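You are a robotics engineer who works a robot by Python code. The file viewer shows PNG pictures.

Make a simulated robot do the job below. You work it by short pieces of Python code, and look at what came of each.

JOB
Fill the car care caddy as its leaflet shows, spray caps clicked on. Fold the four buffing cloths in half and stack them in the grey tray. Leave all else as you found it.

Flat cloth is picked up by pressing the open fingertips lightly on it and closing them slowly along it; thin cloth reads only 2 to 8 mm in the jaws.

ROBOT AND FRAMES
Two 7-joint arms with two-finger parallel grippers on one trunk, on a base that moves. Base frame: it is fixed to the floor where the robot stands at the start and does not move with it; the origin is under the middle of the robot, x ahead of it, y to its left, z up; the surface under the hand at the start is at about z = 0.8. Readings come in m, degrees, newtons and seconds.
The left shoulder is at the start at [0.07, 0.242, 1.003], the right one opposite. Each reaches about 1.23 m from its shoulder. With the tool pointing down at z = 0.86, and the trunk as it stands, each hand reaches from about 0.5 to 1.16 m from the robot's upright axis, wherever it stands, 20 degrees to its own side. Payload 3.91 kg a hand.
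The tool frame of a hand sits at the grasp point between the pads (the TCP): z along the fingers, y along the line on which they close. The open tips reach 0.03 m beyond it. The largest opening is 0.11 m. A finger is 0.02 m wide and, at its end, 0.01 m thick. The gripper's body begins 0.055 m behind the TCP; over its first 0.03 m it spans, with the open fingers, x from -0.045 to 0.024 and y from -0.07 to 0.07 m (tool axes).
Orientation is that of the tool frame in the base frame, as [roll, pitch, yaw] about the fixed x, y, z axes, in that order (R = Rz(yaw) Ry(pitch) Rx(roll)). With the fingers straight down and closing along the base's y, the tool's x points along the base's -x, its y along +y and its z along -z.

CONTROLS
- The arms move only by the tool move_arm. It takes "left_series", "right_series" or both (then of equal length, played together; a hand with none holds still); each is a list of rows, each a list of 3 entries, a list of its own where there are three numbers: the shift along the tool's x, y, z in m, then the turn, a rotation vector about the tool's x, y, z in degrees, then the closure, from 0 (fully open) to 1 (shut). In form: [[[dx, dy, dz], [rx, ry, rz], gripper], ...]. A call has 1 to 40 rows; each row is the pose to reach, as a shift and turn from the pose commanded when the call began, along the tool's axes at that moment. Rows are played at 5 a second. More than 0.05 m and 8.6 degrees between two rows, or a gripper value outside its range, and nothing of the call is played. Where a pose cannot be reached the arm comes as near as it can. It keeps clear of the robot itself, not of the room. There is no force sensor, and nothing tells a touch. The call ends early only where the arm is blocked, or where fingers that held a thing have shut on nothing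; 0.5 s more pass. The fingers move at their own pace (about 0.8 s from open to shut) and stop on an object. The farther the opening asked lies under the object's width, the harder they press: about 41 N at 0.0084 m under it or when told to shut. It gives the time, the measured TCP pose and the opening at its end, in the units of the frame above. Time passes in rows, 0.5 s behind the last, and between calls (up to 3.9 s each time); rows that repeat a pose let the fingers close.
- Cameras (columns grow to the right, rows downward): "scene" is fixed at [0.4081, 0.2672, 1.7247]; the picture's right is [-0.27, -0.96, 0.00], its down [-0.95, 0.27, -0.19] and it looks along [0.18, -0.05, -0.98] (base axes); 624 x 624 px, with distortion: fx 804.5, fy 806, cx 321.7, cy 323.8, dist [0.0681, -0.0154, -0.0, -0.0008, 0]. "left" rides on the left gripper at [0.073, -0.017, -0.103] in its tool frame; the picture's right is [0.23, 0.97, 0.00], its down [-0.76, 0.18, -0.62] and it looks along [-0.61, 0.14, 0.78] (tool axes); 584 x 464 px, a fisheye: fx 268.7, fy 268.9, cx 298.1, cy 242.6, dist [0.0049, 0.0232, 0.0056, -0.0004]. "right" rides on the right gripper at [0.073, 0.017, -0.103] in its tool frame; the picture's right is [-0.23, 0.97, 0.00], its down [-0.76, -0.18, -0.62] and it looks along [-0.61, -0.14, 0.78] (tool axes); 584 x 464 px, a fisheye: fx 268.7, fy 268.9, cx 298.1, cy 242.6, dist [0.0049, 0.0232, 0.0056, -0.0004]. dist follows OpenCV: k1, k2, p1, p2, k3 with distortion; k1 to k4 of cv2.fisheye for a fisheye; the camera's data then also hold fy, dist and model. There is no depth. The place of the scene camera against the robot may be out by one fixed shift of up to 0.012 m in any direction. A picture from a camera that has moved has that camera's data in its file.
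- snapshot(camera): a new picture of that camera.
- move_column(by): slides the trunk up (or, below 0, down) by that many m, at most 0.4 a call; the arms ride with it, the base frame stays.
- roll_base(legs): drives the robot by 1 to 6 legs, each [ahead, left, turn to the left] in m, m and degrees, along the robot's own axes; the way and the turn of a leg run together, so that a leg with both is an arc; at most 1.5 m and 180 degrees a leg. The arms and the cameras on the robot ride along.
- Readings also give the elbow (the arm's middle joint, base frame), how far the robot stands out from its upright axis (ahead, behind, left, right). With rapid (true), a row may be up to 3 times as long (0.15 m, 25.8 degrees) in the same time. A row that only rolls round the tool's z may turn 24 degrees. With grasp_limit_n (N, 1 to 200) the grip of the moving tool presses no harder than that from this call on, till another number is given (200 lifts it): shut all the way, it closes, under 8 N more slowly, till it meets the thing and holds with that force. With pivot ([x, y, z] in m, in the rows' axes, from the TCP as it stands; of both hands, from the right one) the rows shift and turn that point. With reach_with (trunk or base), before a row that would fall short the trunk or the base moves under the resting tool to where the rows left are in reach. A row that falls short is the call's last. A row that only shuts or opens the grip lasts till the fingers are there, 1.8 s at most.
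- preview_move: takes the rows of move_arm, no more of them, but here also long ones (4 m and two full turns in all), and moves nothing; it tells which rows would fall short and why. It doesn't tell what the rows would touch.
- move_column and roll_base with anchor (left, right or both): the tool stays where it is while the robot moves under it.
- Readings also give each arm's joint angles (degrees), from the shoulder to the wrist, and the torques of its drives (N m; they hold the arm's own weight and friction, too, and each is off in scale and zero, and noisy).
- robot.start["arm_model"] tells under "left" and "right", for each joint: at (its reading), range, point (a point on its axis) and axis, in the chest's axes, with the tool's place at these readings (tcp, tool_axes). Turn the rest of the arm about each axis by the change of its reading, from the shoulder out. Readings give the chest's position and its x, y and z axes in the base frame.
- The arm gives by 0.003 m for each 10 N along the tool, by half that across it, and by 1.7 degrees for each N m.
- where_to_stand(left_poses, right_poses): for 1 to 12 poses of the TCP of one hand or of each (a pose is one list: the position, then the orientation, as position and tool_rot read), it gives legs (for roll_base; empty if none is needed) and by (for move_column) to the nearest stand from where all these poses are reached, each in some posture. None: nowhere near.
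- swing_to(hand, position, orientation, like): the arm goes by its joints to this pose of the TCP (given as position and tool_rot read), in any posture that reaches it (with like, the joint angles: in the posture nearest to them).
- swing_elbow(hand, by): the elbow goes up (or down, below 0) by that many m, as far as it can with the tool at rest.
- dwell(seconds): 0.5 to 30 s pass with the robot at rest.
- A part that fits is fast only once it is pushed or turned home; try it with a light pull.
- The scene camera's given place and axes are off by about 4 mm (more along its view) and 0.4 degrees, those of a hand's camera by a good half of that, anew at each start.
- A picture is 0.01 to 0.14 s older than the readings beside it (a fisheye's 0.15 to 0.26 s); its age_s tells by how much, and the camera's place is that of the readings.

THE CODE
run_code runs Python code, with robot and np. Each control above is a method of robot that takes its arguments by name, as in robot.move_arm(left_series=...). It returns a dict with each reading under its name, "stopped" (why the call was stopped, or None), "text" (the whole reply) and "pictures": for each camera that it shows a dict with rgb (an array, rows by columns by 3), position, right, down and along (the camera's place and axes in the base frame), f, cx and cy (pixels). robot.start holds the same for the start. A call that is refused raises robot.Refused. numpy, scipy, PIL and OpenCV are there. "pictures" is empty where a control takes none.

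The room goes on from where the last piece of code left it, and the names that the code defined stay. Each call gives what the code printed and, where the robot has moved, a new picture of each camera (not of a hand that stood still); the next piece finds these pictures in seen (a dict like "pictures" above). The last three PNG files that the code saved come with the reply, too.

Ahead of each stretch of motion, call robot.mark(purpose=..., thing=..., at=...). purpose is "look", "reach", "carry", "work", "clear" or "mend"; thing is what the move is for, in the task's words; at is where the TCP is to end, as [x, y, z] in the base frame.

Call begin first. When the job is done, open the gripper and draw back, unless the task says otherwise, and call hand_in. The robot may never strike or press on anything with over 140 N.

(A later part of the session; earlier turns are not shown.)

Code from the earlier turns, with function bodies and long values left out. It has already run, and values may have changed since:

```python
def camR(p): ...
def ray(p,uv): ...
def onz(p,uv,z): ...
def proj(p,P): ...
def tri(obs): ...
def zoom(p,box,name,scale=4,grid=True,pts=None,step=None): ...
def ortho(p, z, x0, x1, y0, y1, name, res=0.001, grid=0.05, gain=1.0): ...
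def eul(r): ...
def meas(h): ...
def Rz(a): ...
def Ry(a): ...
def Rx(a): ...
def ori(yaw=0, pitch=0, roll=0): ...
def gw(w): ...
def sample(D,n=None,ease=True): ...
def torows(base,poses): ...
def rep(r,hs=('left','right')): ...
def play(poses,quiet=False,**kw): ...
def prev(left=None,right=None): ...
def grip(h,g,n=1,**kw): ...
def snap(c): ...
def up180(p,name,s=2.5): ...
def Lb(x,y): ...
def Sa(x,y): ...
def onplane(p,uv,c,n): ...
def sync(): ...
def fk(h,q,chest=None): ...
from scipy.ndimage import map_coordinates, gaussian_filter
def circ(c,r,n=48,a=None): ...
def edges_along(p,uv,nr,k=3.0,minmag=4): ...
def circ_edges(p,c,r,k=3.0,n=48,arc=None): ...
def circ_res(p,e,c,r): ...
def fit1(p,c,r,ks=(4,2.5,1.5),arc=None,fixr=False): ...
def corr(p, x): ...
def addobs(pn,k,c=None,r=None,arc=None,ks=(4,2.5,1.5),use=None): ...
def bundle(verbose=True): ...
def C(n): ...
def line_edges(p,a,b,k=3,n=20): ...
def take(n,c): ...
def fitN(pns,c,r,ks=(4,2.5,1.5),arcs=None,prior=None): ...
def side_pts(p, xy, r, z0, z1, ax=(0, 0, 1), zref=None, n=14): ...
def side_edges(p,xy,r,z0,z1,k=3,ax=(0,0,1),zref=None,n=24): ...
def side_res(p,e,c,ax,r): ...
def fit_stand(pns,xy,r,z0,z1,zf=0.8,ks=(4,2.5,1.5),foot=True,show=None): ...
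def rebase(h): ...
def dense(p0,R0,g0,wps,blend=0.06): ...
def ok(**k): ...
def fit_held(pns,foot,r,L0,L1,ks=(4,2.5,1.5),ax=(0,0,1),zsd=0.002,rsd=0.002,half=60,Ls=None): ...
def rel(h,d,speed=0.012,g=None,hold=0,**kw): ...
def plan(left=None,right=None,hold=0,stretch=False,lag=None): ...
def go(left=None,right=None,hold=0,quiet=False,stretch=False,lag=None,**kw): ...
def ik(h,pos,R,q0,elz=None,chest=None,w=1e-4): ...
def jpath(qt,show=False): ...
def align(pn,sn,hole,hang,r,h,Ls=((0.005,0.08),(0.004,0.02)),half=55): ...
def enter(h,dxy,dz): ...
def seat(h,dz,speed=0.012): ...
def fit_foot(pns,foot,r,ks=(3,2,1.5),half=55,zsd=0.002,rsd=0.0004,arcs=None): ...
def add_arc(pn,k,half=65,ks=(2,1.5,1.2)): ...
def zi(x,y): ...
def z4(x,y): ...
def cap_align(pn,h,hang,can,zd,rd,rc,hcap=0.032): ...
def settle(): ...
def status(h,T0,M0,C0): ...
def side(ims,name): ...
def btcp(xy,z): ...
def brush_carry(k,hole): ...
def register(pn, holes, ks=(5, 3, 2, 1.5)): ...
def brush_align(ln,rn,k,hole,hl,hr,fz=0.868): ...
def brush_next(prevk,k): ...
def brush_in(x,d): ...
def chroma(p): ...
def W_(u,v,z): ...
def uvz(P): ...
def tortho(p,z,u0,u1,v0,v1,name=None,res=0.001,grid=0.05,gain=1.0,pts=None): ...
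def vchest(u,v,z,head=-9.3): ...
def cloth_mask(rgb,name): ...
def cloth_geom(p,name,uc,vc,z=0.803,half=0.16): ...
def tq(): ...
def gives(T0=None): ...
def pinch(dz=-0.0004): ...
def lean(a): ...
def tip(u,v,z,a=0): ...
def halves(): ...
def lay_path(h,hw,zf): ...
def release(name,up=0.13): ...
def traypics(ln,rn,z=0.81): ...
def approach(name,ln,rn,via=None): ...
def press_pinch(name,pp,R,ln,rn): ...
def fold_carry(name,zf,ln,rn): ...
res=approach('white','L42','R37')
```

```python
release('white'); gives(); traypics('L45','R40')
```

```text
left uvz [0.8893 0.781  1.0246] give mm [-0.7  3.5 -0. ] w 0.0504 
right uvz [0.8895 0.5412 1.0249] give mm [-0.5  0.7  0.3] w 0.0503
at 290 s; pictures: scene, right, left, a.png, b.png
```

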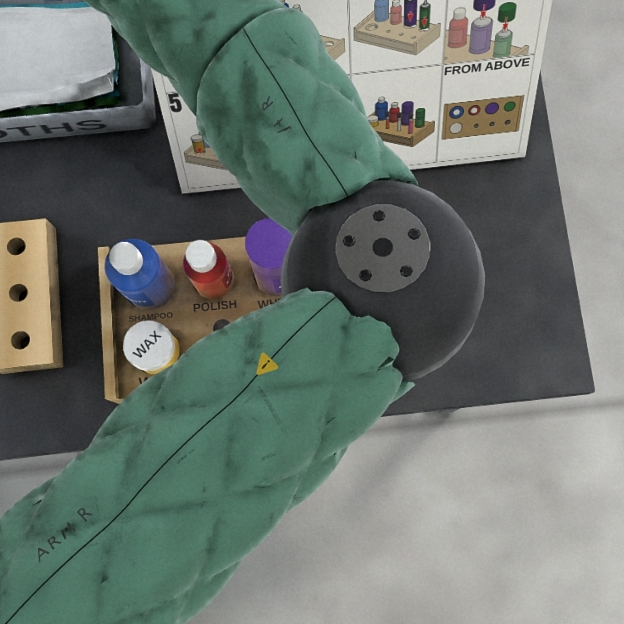

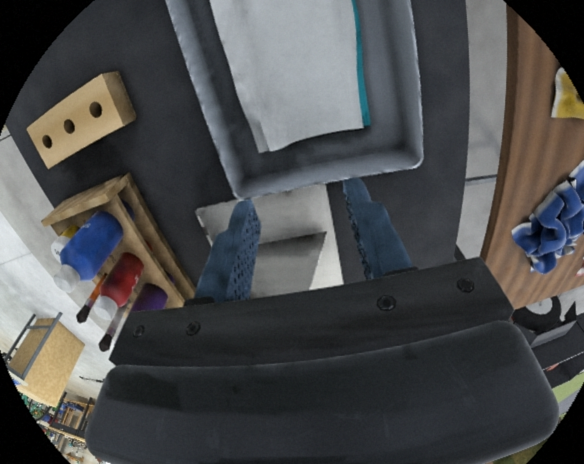

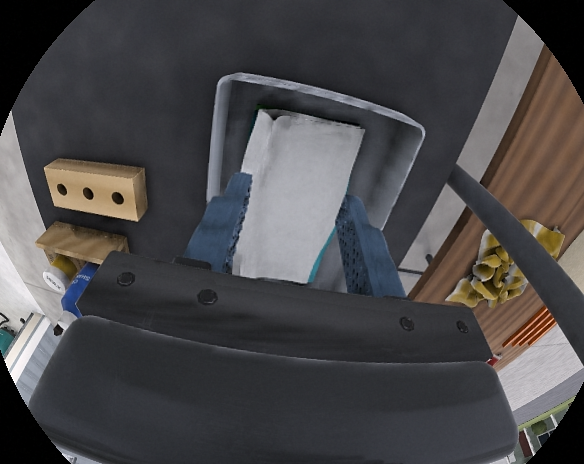

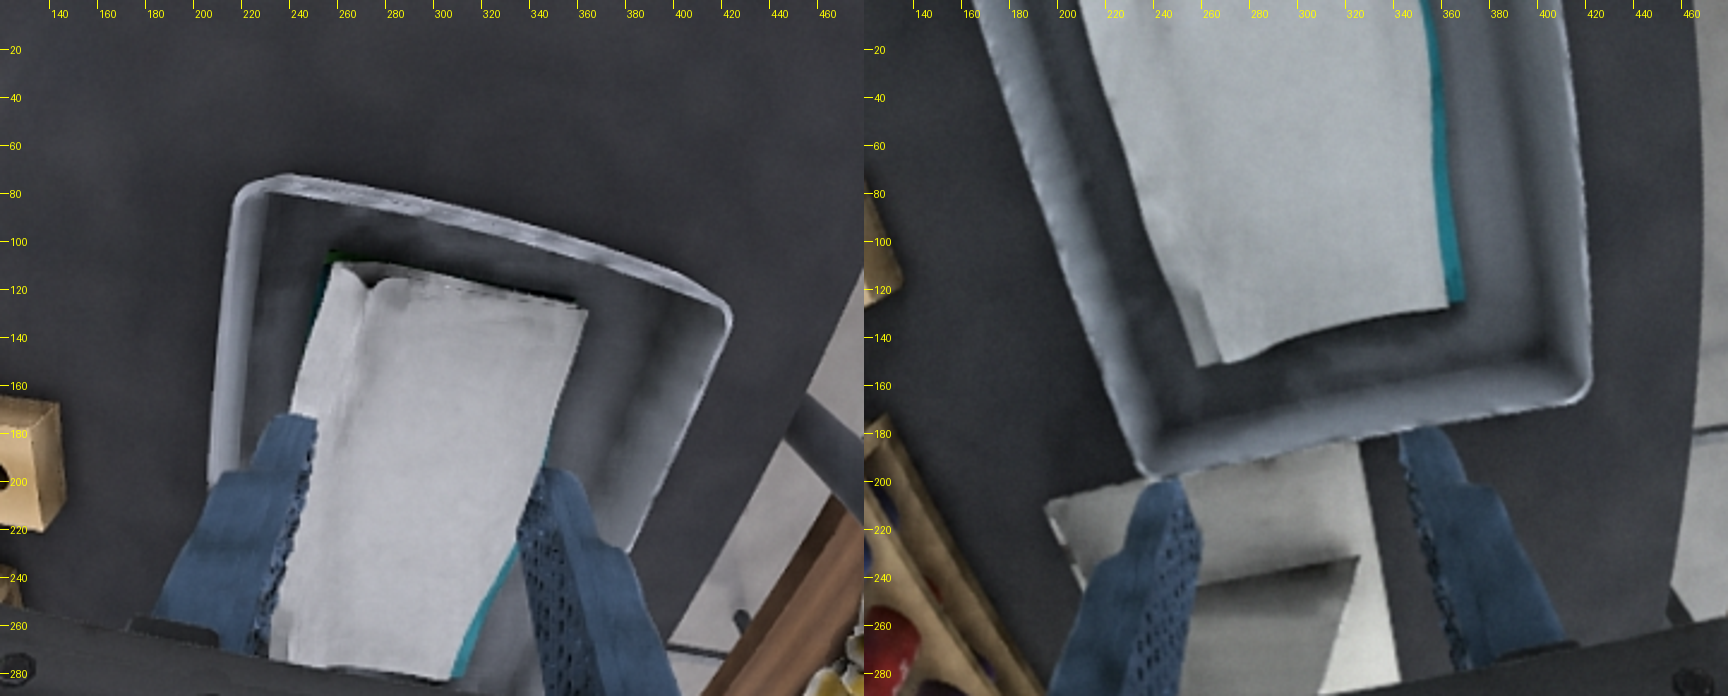

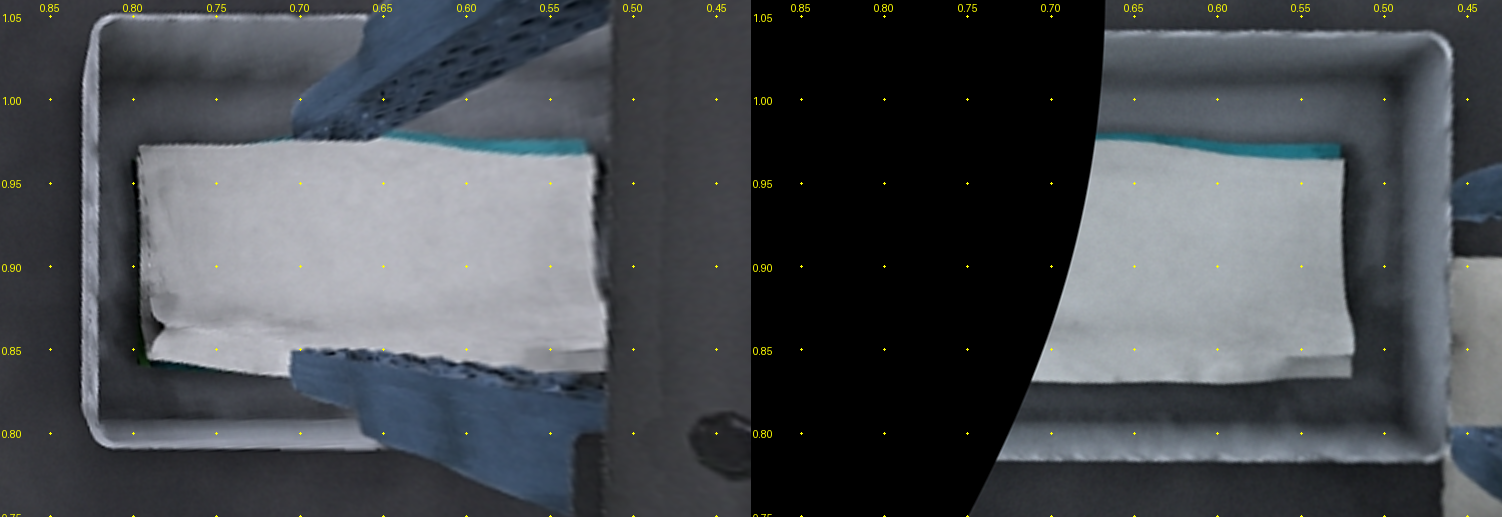

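```python
res=approach('pink','L46','R41'); print(res[0] if res else None)
```

```text
every row is in reach
left [0.8167, 1.324, 0.8556] [-179.9, 0.1, 77.3] w 0.0504 q [92.3, 80.6, -123.7, 121.9, 72.0, -63.5, -47.2] el [0.527, 1.664, 1.285]
right [0.7633, 1.0858, 0.8543] [179.9, 0.1, 77.2] w 0.0503 q [74.4, 4.4, -103.3, 104.0, -109.5, 80.2, 16.1] el [0.746, 0.591, 1.147]
left uvz [0.592  1.4386 0.8556] give mm [0. 0. 0.] w 0.0504 
right uvz [0.5778 1.1949 0.8543] give mm [0. 0. 0.] w 0.0503 
left ends 0.4605 0.7325 length 0.272 mid 0.5965 planned [0.5935 1.44  ]
right ends 0.4605 0.714 length 0.2535 mid 0.5872 planned [0.5785 1.196 ]
{'left': array([0.5965, 1.44  ]), 'right': array([0.58725, 1.196  ])}
at 296 s; pictures: scene, right, left, a.png
```

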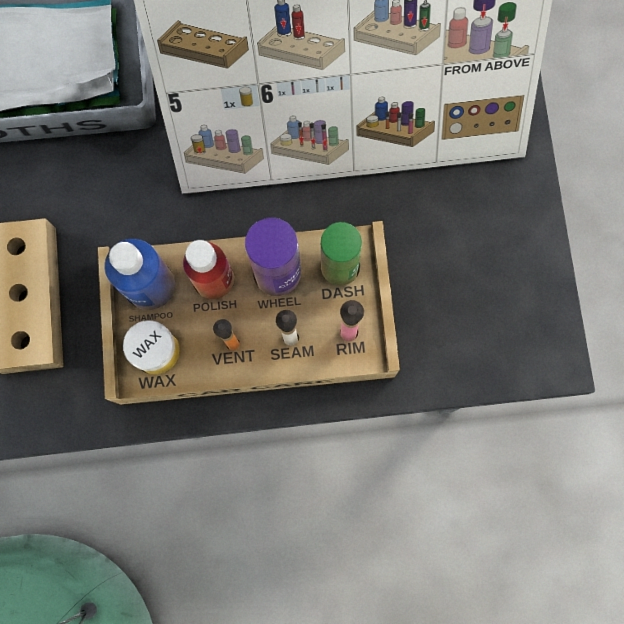

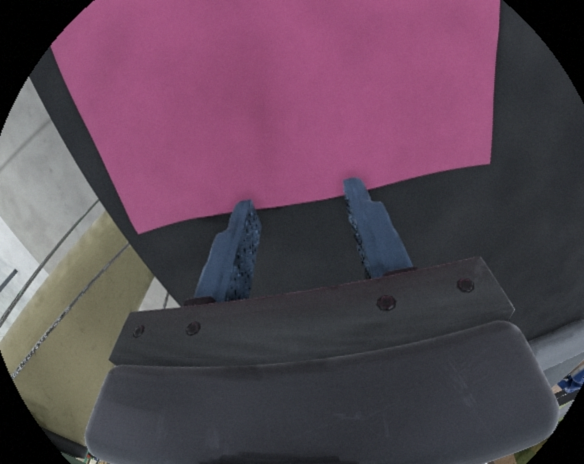

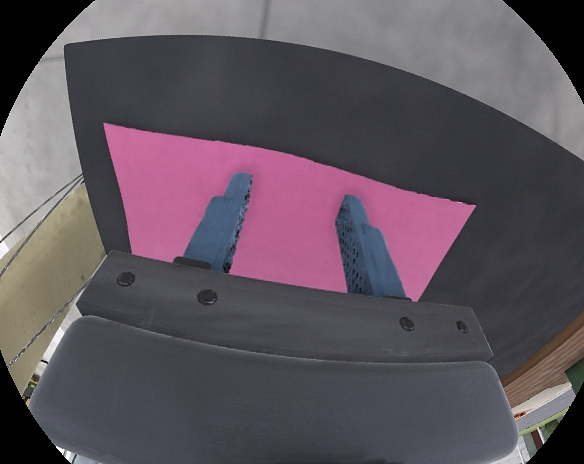

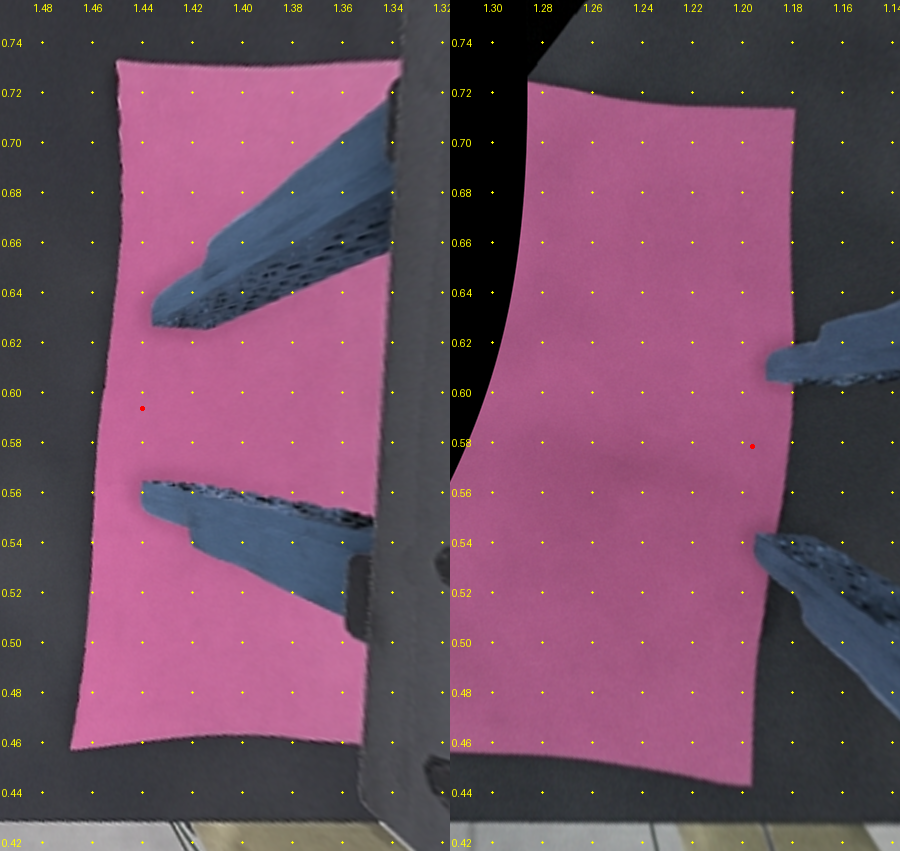

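```python
press_pinch('pink',{'left':np.array([0.5950,1.438]),'right':np.array([0.5797,1.200])},res[1],'L47','R42')
```

```text
left uvz [0.5952 1.4383 0.8314] give mm [0.2 0.3 2.4] w 0.0504 [-2.1  0.6 -3.8 -0.1  0.4  0.   0. ]
right uvz [0.5794 1.2001 0.8309] give mm [-0.3  0.1  2.5] w 0.0503 [-5.7 -1.3 -4.7 -1.1  0.2 -0.4 -0. ]
{'left': -0.0005999999999999313, 'right': -0.0005000000000000534}
left uvz [0.5955 1.4375 0.8314] give mm [ 0.5 -0.5  3. ] w 0.0034 [-2.5  1.  -4.3 -1.   0.   0.1 -0. ]
right uvz [0.5795 1.2005 0.8309] give mm [-0.2  0.5  3. ] w 0.0032 [-3.8 -1.2 -4.   0.1  0.  -0.2  0. ]
at 301 s; pictures: scene, right, left, a.png
```

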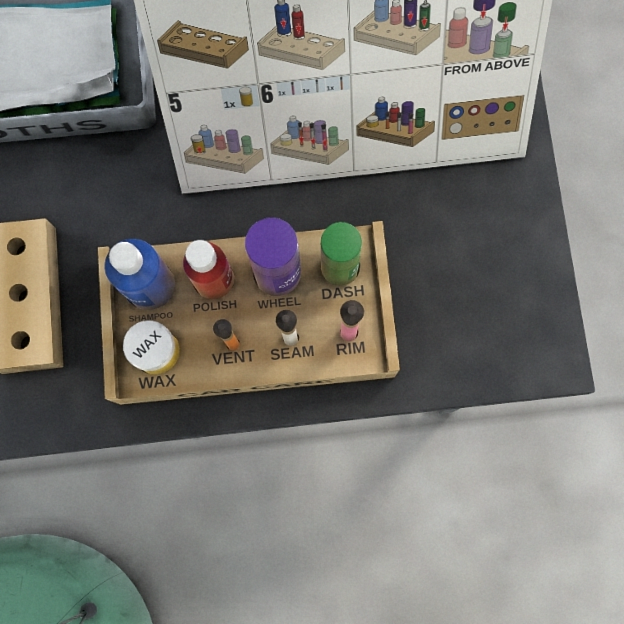

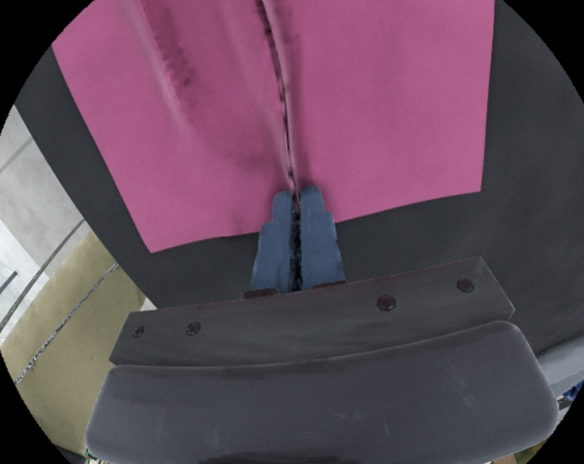

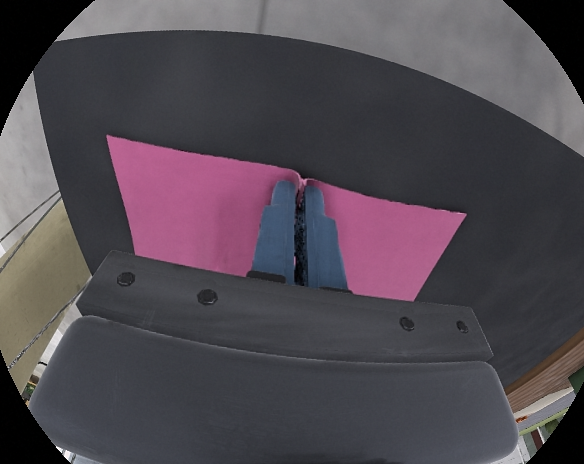

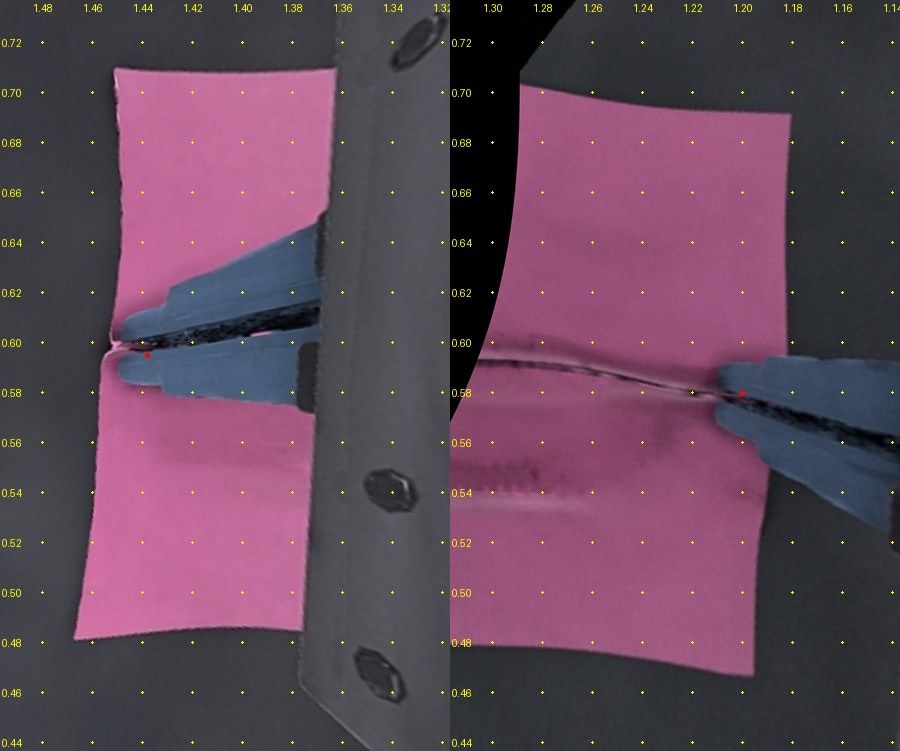

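```python
fold_carry('pink',0.819,'L48','R43')
```

```text
left uvz [0.5945 1.4382 1.0006] give mm [-0.5  0.2  0.6] w 0.0034 
right uvz [0.5796 1.2003 1.0002] give mm [-0.1  0.3  0.2] w 0.0032 
every row is in reach
left uvz [0.9923 0.7775 0.9776] give mm [ 0.3 -0.8 -2.4] w 0.0034 
right uvz [0.9921 0.5393 0.9808] give mm [ 0.1 -0.4  0.8] w 0.0032 
left uvz [0.8593 0.7789 0.8654] give mm [-0.7  0.7  0.4] w 0.0034 
right uvz [0.8606 0.5402 0.8651] give mm [0.6 0.4 0.1] w 0.0032
at 313 s; pictures: scene, right, left, c.png, a.png, b.png
```

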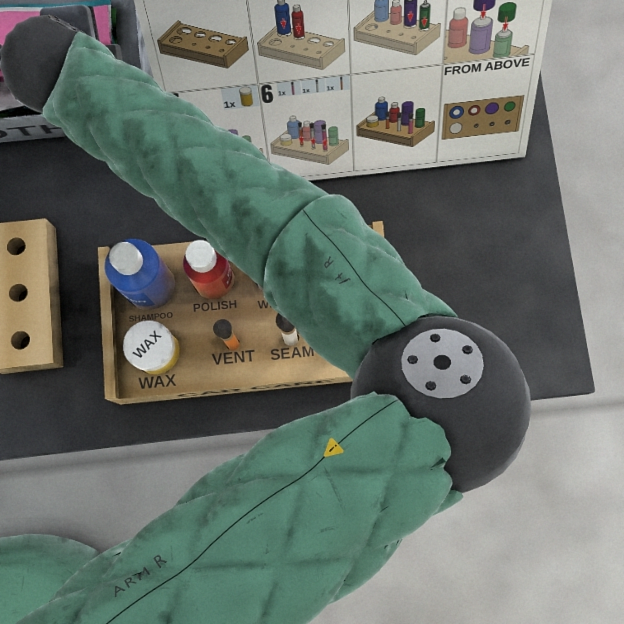

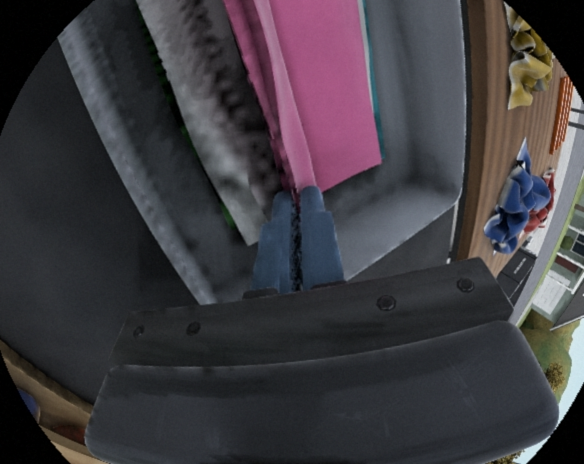

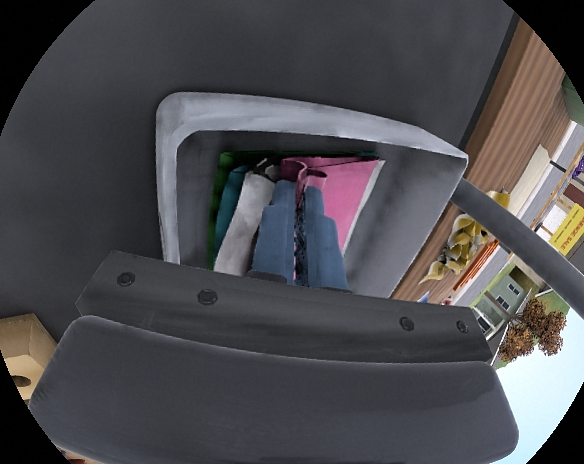

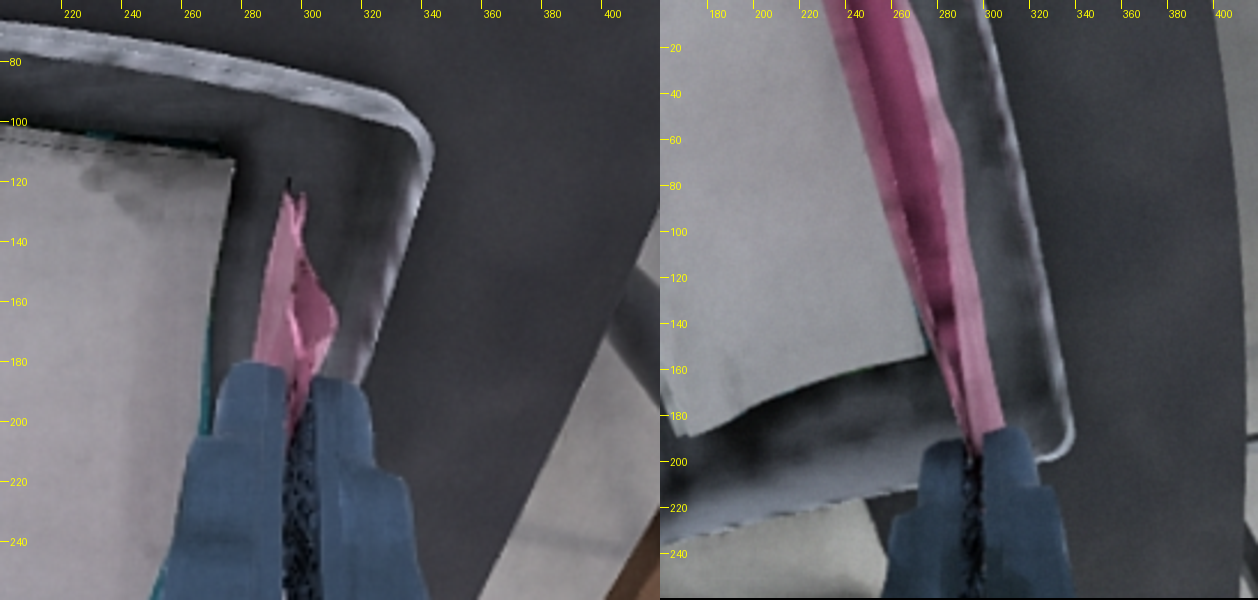

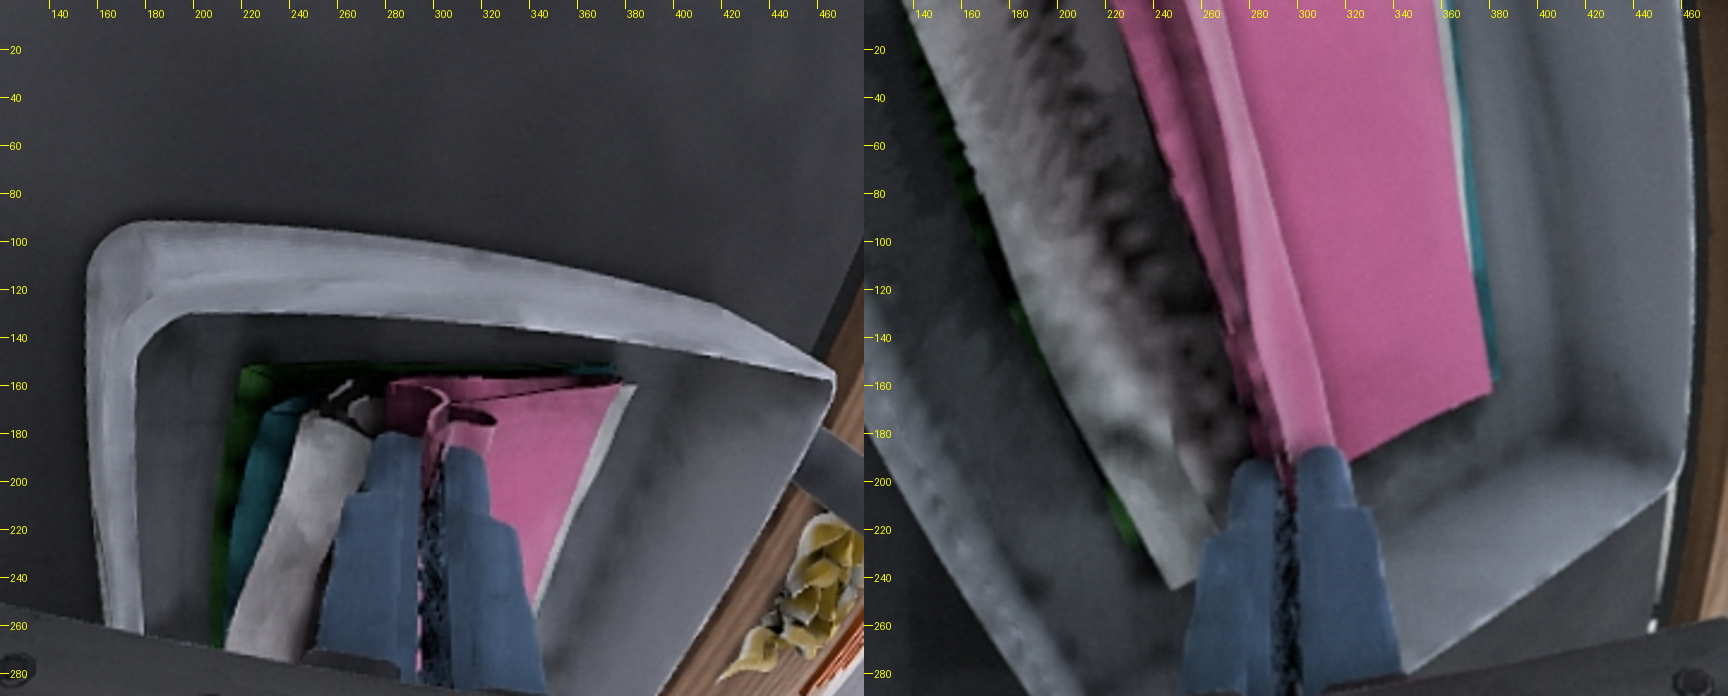

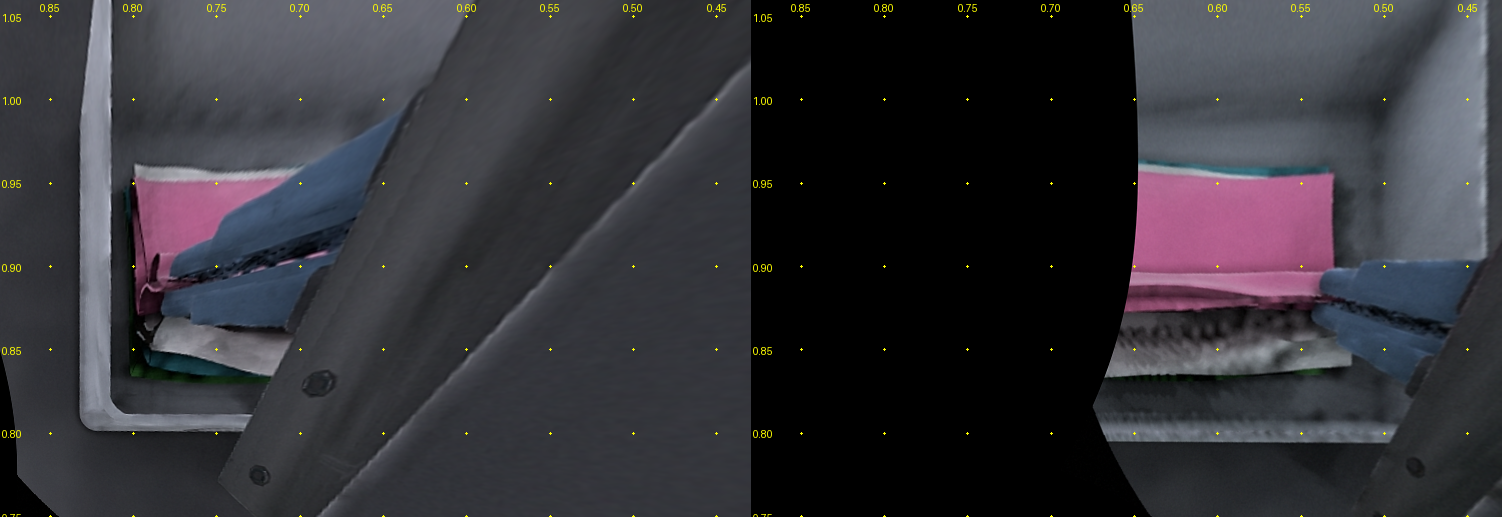

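```python
release('pink'); gives(); traypics('L49','R44')
```

```text
left uvz [0.8897 0.779  1.03  ] give mm [-0.3  0.8  0.4] w 0.0503 
right uvz [0.8902 0.54   1.0298] give mm [0.2 0.2 0.2] w 0.0503
at 321 s; pictures: scene, right, left, a.png, b.png
```

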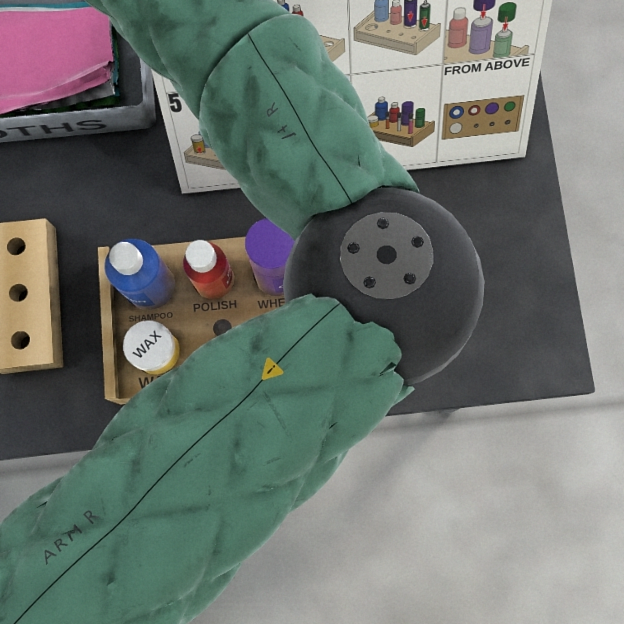

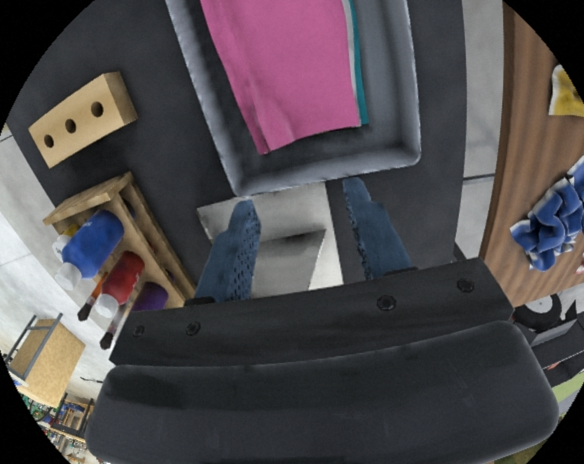

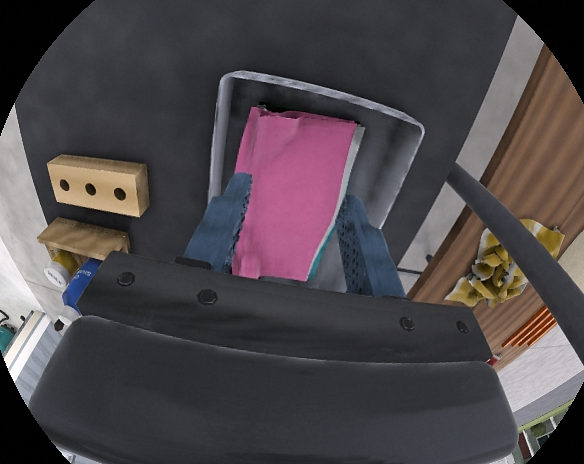

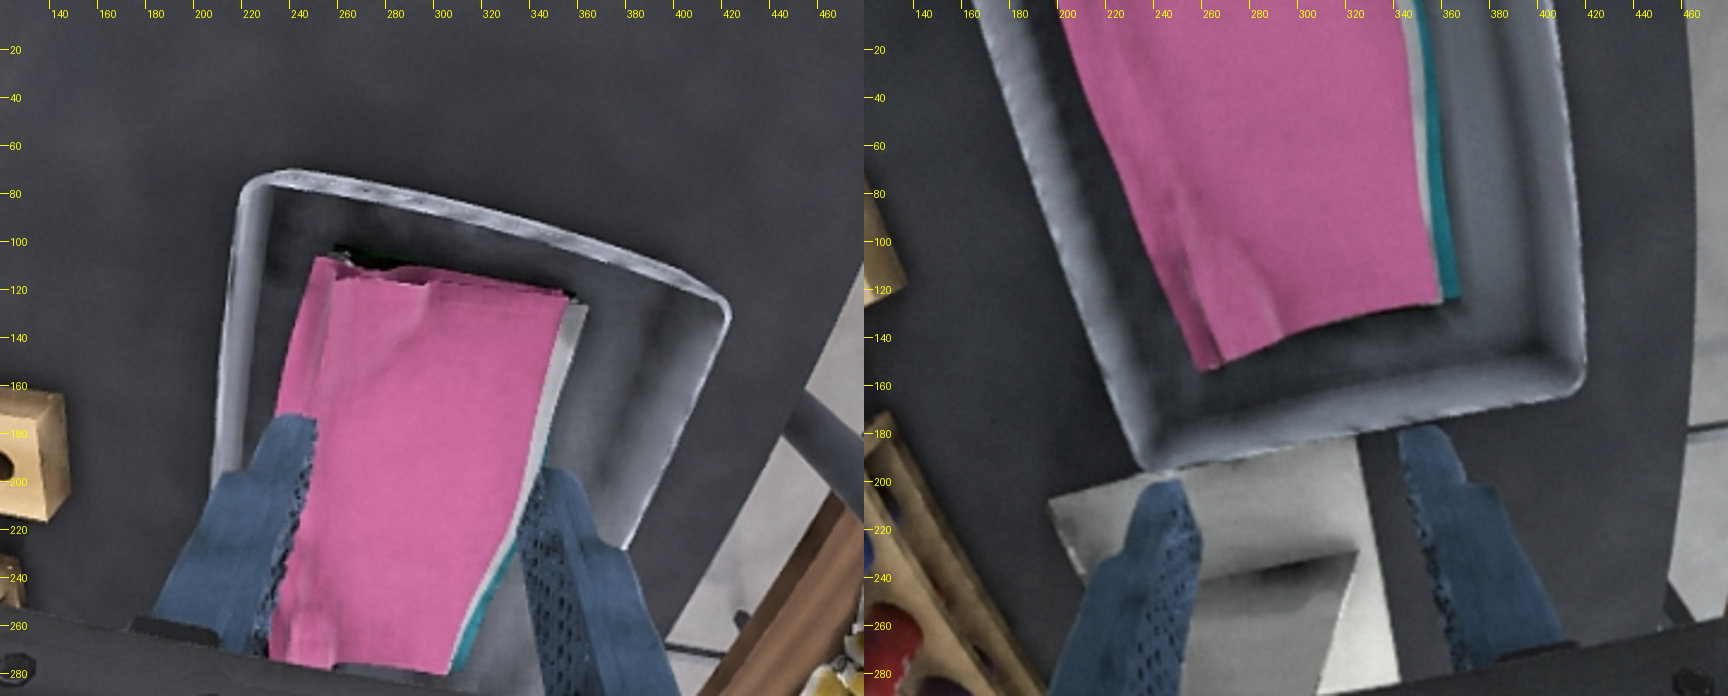

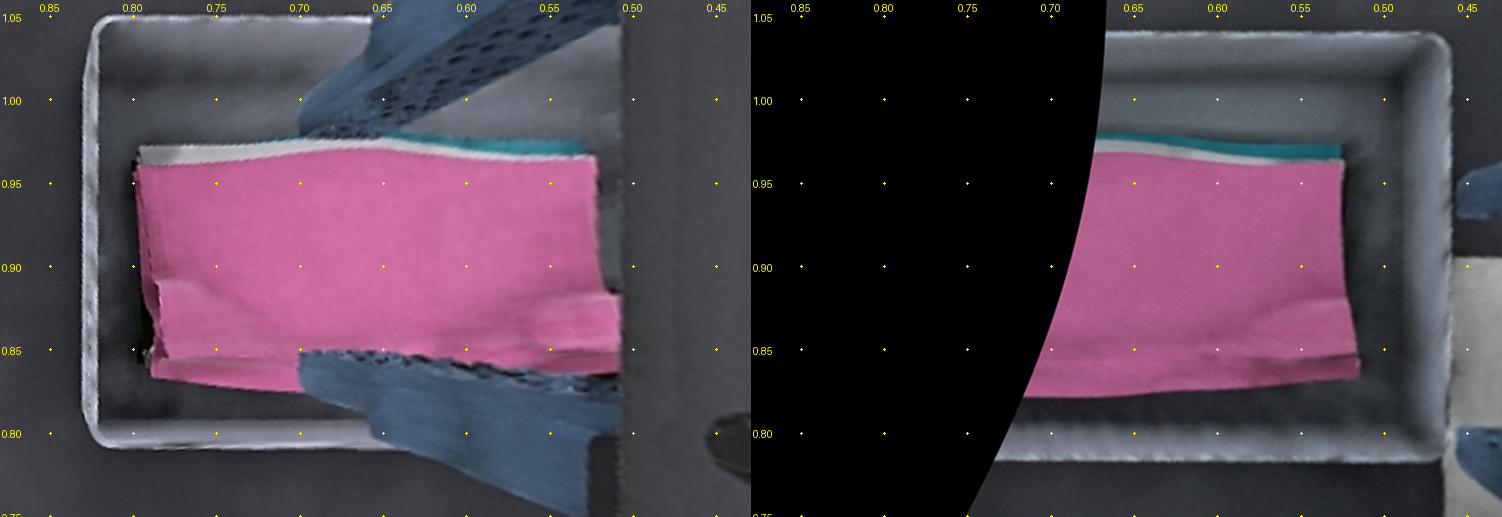

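```python
from PIL import Image
import inspect
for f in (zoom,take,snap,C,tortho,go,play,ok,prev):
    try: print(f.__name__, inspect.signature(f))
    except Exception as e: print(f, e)
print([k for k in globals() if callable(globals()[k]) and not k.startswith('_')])
s=seen['scene']['rgb']; l=seen['left']['rgb']; r=seen['right']['rgb']
def big(a,x0,y0,x1,y1,k): 
    return Image.fromarray(a[y0:y1,x0:x1]).resize(((x1-x0)*k,(y1-y0)*k),Image.BICUBIC)
big(s,0,0,170,150,6).save('a.png')
big(l,235,90,385,160,9).save('b.png')
big(r,230,90,380,170,9).save('c.png')
```

```text
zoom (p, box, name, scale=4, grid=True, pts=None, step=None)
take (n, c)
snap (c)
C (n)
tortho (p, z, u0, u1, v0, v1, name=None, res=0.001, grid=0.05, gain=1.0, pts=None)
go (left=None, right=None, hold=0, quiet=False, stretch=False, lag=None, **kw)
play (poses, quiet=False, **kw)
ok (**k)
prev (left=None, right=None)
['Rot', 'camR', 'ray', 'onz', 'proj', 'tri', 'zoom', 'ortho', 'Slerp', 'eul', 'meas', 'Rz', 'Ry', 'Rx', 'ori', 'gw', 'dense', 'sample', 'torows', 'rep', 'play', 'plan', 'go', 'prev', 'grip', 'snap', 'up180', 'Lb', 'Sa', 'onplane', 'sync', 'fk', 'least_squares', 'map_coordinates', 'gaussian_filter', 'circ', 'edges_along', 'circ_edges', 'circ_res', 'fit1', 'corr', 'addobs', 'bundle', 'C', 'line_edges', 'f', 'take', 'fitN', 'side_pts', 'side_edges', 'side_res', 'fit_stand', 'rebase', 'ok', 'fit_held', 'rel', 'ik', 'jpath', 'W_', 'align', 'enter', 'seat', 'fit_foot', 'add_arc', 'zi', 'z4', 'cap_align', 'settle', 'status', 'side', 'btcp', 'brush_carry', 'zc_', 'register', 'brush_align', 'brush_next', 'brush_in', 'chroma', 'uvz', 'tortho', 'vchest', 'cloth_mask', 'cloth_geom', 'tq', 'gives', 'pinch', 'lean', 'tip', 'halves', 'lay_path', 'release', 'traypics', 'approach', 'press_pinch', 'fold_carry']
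at 321 s; pictures: a.png, b.png, c.png
```

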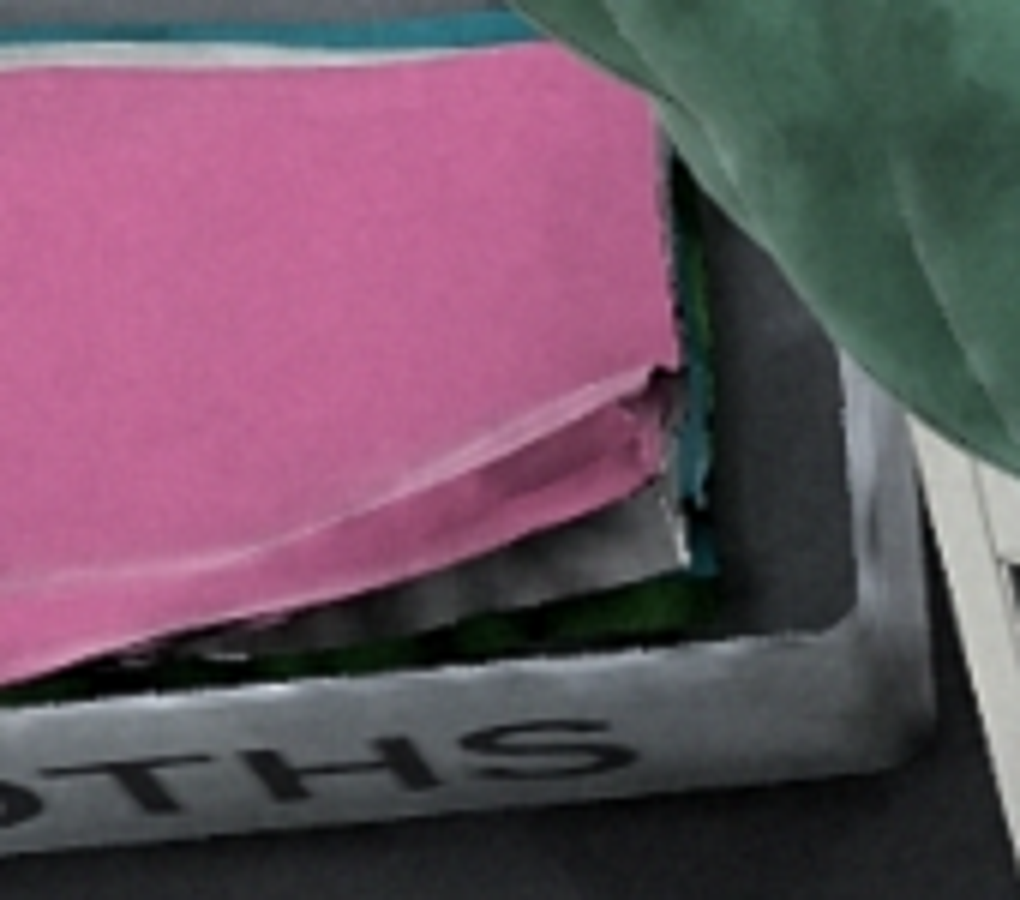

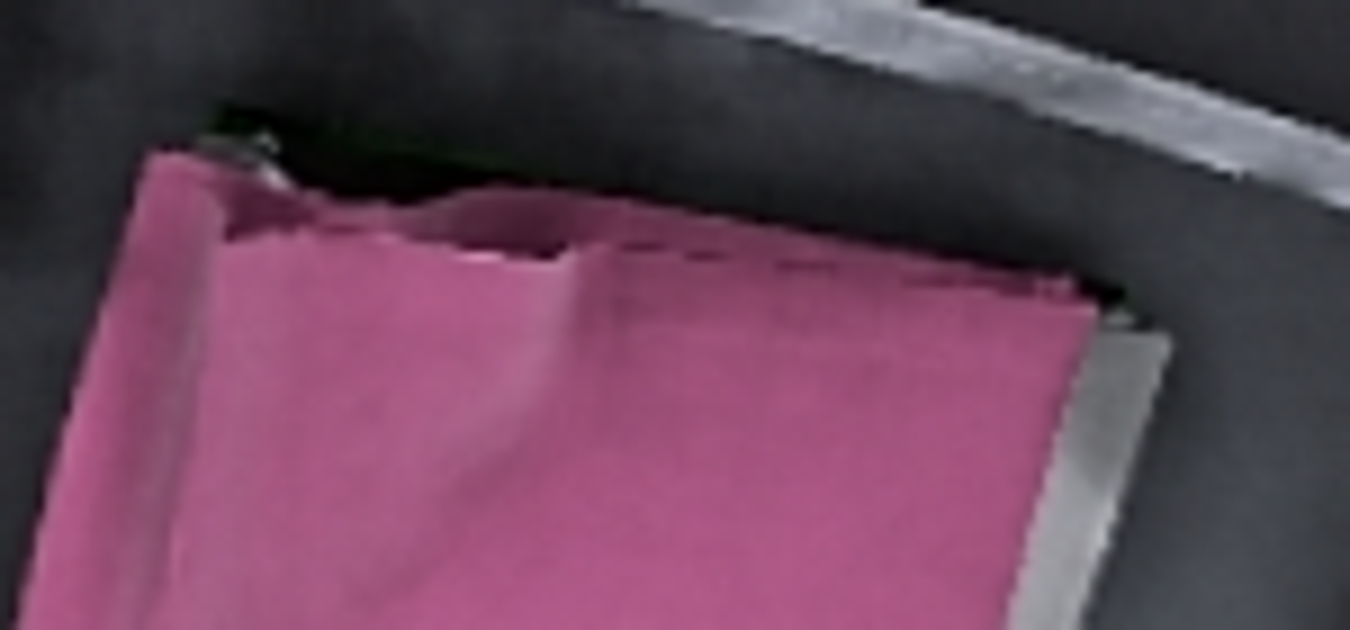

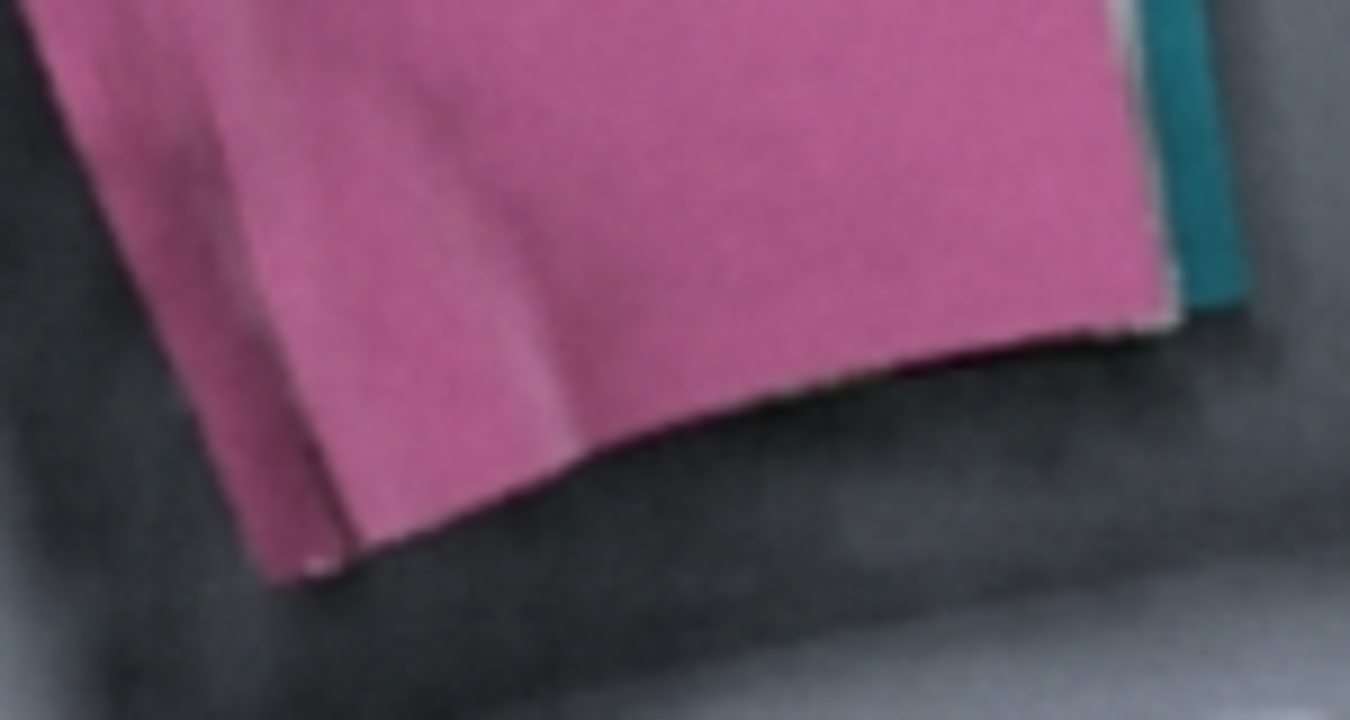

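```python
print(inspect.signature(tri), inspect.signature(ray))
S=snap('scene')
print(type(S), list(S.keys()) if isinstance(S,dict) else None)
Sp=seen['scene']; Rp=C('R44'); Lp=C('L49')
def tri2(obs):
    A=np.zeros((3,3)); b=np.zeros(3); rs=[]
    for p,px in obs:
        r=ray(p,*px) if len(inspect.signature(ray).parameters)==3 else ray(p,px)
        if isinstance(r,tuple): o,d=r
        else: o,d=np.array(p['position']),r
        d=d/np.linalg.norm(d); M=np.eye(3)-np.outer(d,d); A+=M; b+=M@o; rs.append((o,M))
    X=np.linalg.solve(A,b); return X,[round(float(np.linalg.norm(M@(X-o)))*1000,1) for o,M in rs]
for nm,obs in {'pink fold corner':[(Sp,(109.5,78.7)),(Rp,(260.6,153.9))],'pink ridge':[(Sp,(108.7,61.2)),(Rp,(269.5,150.1))],
  'pink far right':[(Lp,(305.5,280)),(Rp,(359,125))],'pink fold corner LR':[(Lp,(233,274.5)),(Rp,(260.6,153.9))],'pink hump LR':[(Lp,(258,278)),(Rp,(294,140))]}.items():
    X,e=tri2(obs); print(nm,np.round(uvz(X),4),e)
```

```text
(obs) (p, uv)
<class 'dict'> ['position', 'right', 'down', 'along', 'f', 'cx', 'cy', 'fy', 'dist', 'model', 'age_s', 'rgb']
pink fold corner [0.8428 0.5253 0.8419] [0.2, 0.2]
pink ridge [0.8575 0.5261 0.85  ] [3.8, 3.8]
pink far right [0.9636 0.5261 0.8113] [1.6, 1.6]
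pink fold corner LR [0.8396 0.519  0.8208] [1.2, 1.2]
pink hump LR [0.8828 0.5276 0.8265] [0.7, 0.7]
at 321 s; pictures: none, as the robot has not moved
```

```python
take('S24','scene'); Sc=C('S24')
print(np.round(Sc['position'],4), np.round(Sp['position'],4))
for nm,obs in {'pink fold corner':[(Sc,(109.5,78.7)),(Rp,(260.6,153.9))],'pink ridge':[(Sc,(108.7,61.2)),(Rp,(269.5,150.1))],
  'pink ridge L':[(Sc,(108.7,61.2)),(Lp,(238,275))],
  'white fold corner':[(Sc,(114,94)),(C('R40'),(258.5,152))],
  'white LR':[(C('L45'),(233,274.5)),(C('R40'),(258.5,152))],
  'teal':[(Sc,(118.5,95)),(C('R36'),(272,152.5))],
  'teal far LR':[(Lp,(313,279)),(Rp,(368,123.5))]}.items():
    X,e=tri2(obs); print(nm,np.round(uvz(X),4),e)
big(l,220,200,330,295,10).save('b.png')
```

```text
[0.4071 0.2653 1.7359] [0.4081 0.2672 1.7247]
pink fold corner [0.845  0.5255 0.8476] [1.6, 1.6]
pink ridge [0.8596 0.5262 0.856 ] [5.8, 5.8]
pink ridge L [0.8605 0.5296 0.8388] [12.2, 12.2]
white fold corner [0.8377 0.5254 0.8257] [0.2, 0.2]
white LR [0.8385 0.5239 0.8182] [2.5, 2.5]
teal [0.8491 0.5209 0.8061] [4.2, 4.2]
teal far LR [0.9772 0.5242 0.8041] [2.3, 2.3]
at 321 s; pictures: b.png
```

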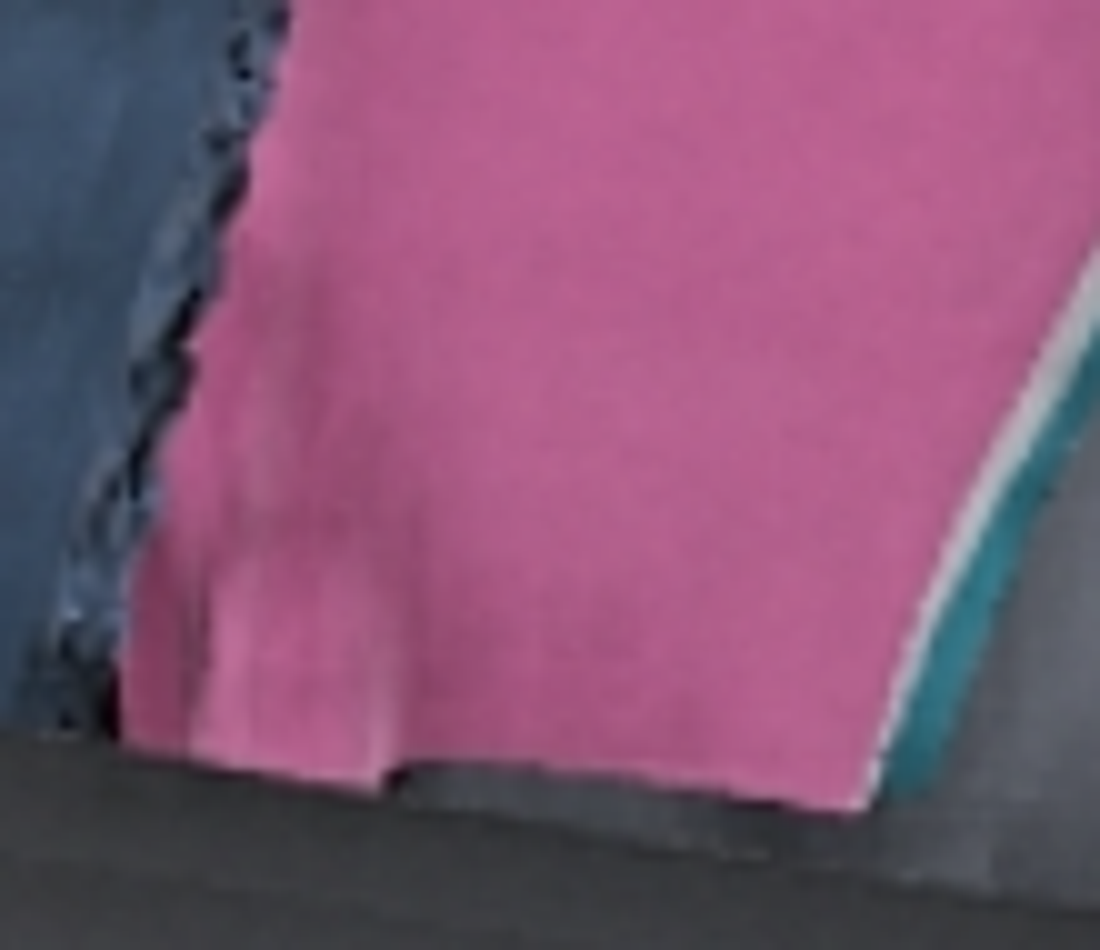

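```python
def pinkness(a):
    a=a.astype(float); return (a[...,0]-a[...,1])/(a.sum(-1)+30)
pr=gaussian_filter(pinkness(Rp['rgb']),0.6); pl=gaussian_filter(pinkness(Lp['rgb']),0.6)
def onray(p,px,z):
    r=ray(p,px); 
    o,d=r if isinstance(r,tuple) else (np.array(p['position']),r)
    return o+d*(z-o[2])/d[2]
for px in [(10,683),(80,660),(150,640),(300,600),(450,555),(560,520),(640,485)]:
    q=(px[0]/6-0.5,px[1]/6-0.5); out=None
    zs=np.arange(0.88,0.79,-0.001)
    # going down the ray moves away from the scene camera: find where it enters the pink outline in the right picture
    vals=[]
    for z in zs:
        X=onray(Sc,q,z); uv=np.array(proj(Rp,X)).ravel()
        vals.append(map_coordinates(pr,[[uv[1]],[uv[0]]],order=1,cval=np.nan)[0])
    vals=np.array(vals); i=np.where(vals>0.08)[0]
    print(px, None if len(i)==0 else np.round(uvz(onray(Sc,q,zs[i[0]])),4))
# reference: tray rim corner heights by the same camera pair
X,e=tri2([(Sc,(143,104.5)),(Rp,(236,194))]); print('rim near right corner',np.round(uvz(X),4),e)
print('cams',np.round(uvz(np.array(Lp['position'])),3),np.round(uvz(np.array(Rp['position'])),3),np.round(uvz(np.array(Sc['position'])),3))
```

```text
Traceback (most recent call last):
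  File "code104", line 14, in <module>
    X=onray(Sc,q,z); uv=np.array(proj(Rp,X)).ravel()
  File "code104", line 7, in onray
    return o+d*(z-o[2])/d[2]
                        ~^^^
IndexError: index 2 is out of bounds for axis 0 with size 1
at 321 s; pictures: none, as the robot has not moved
```

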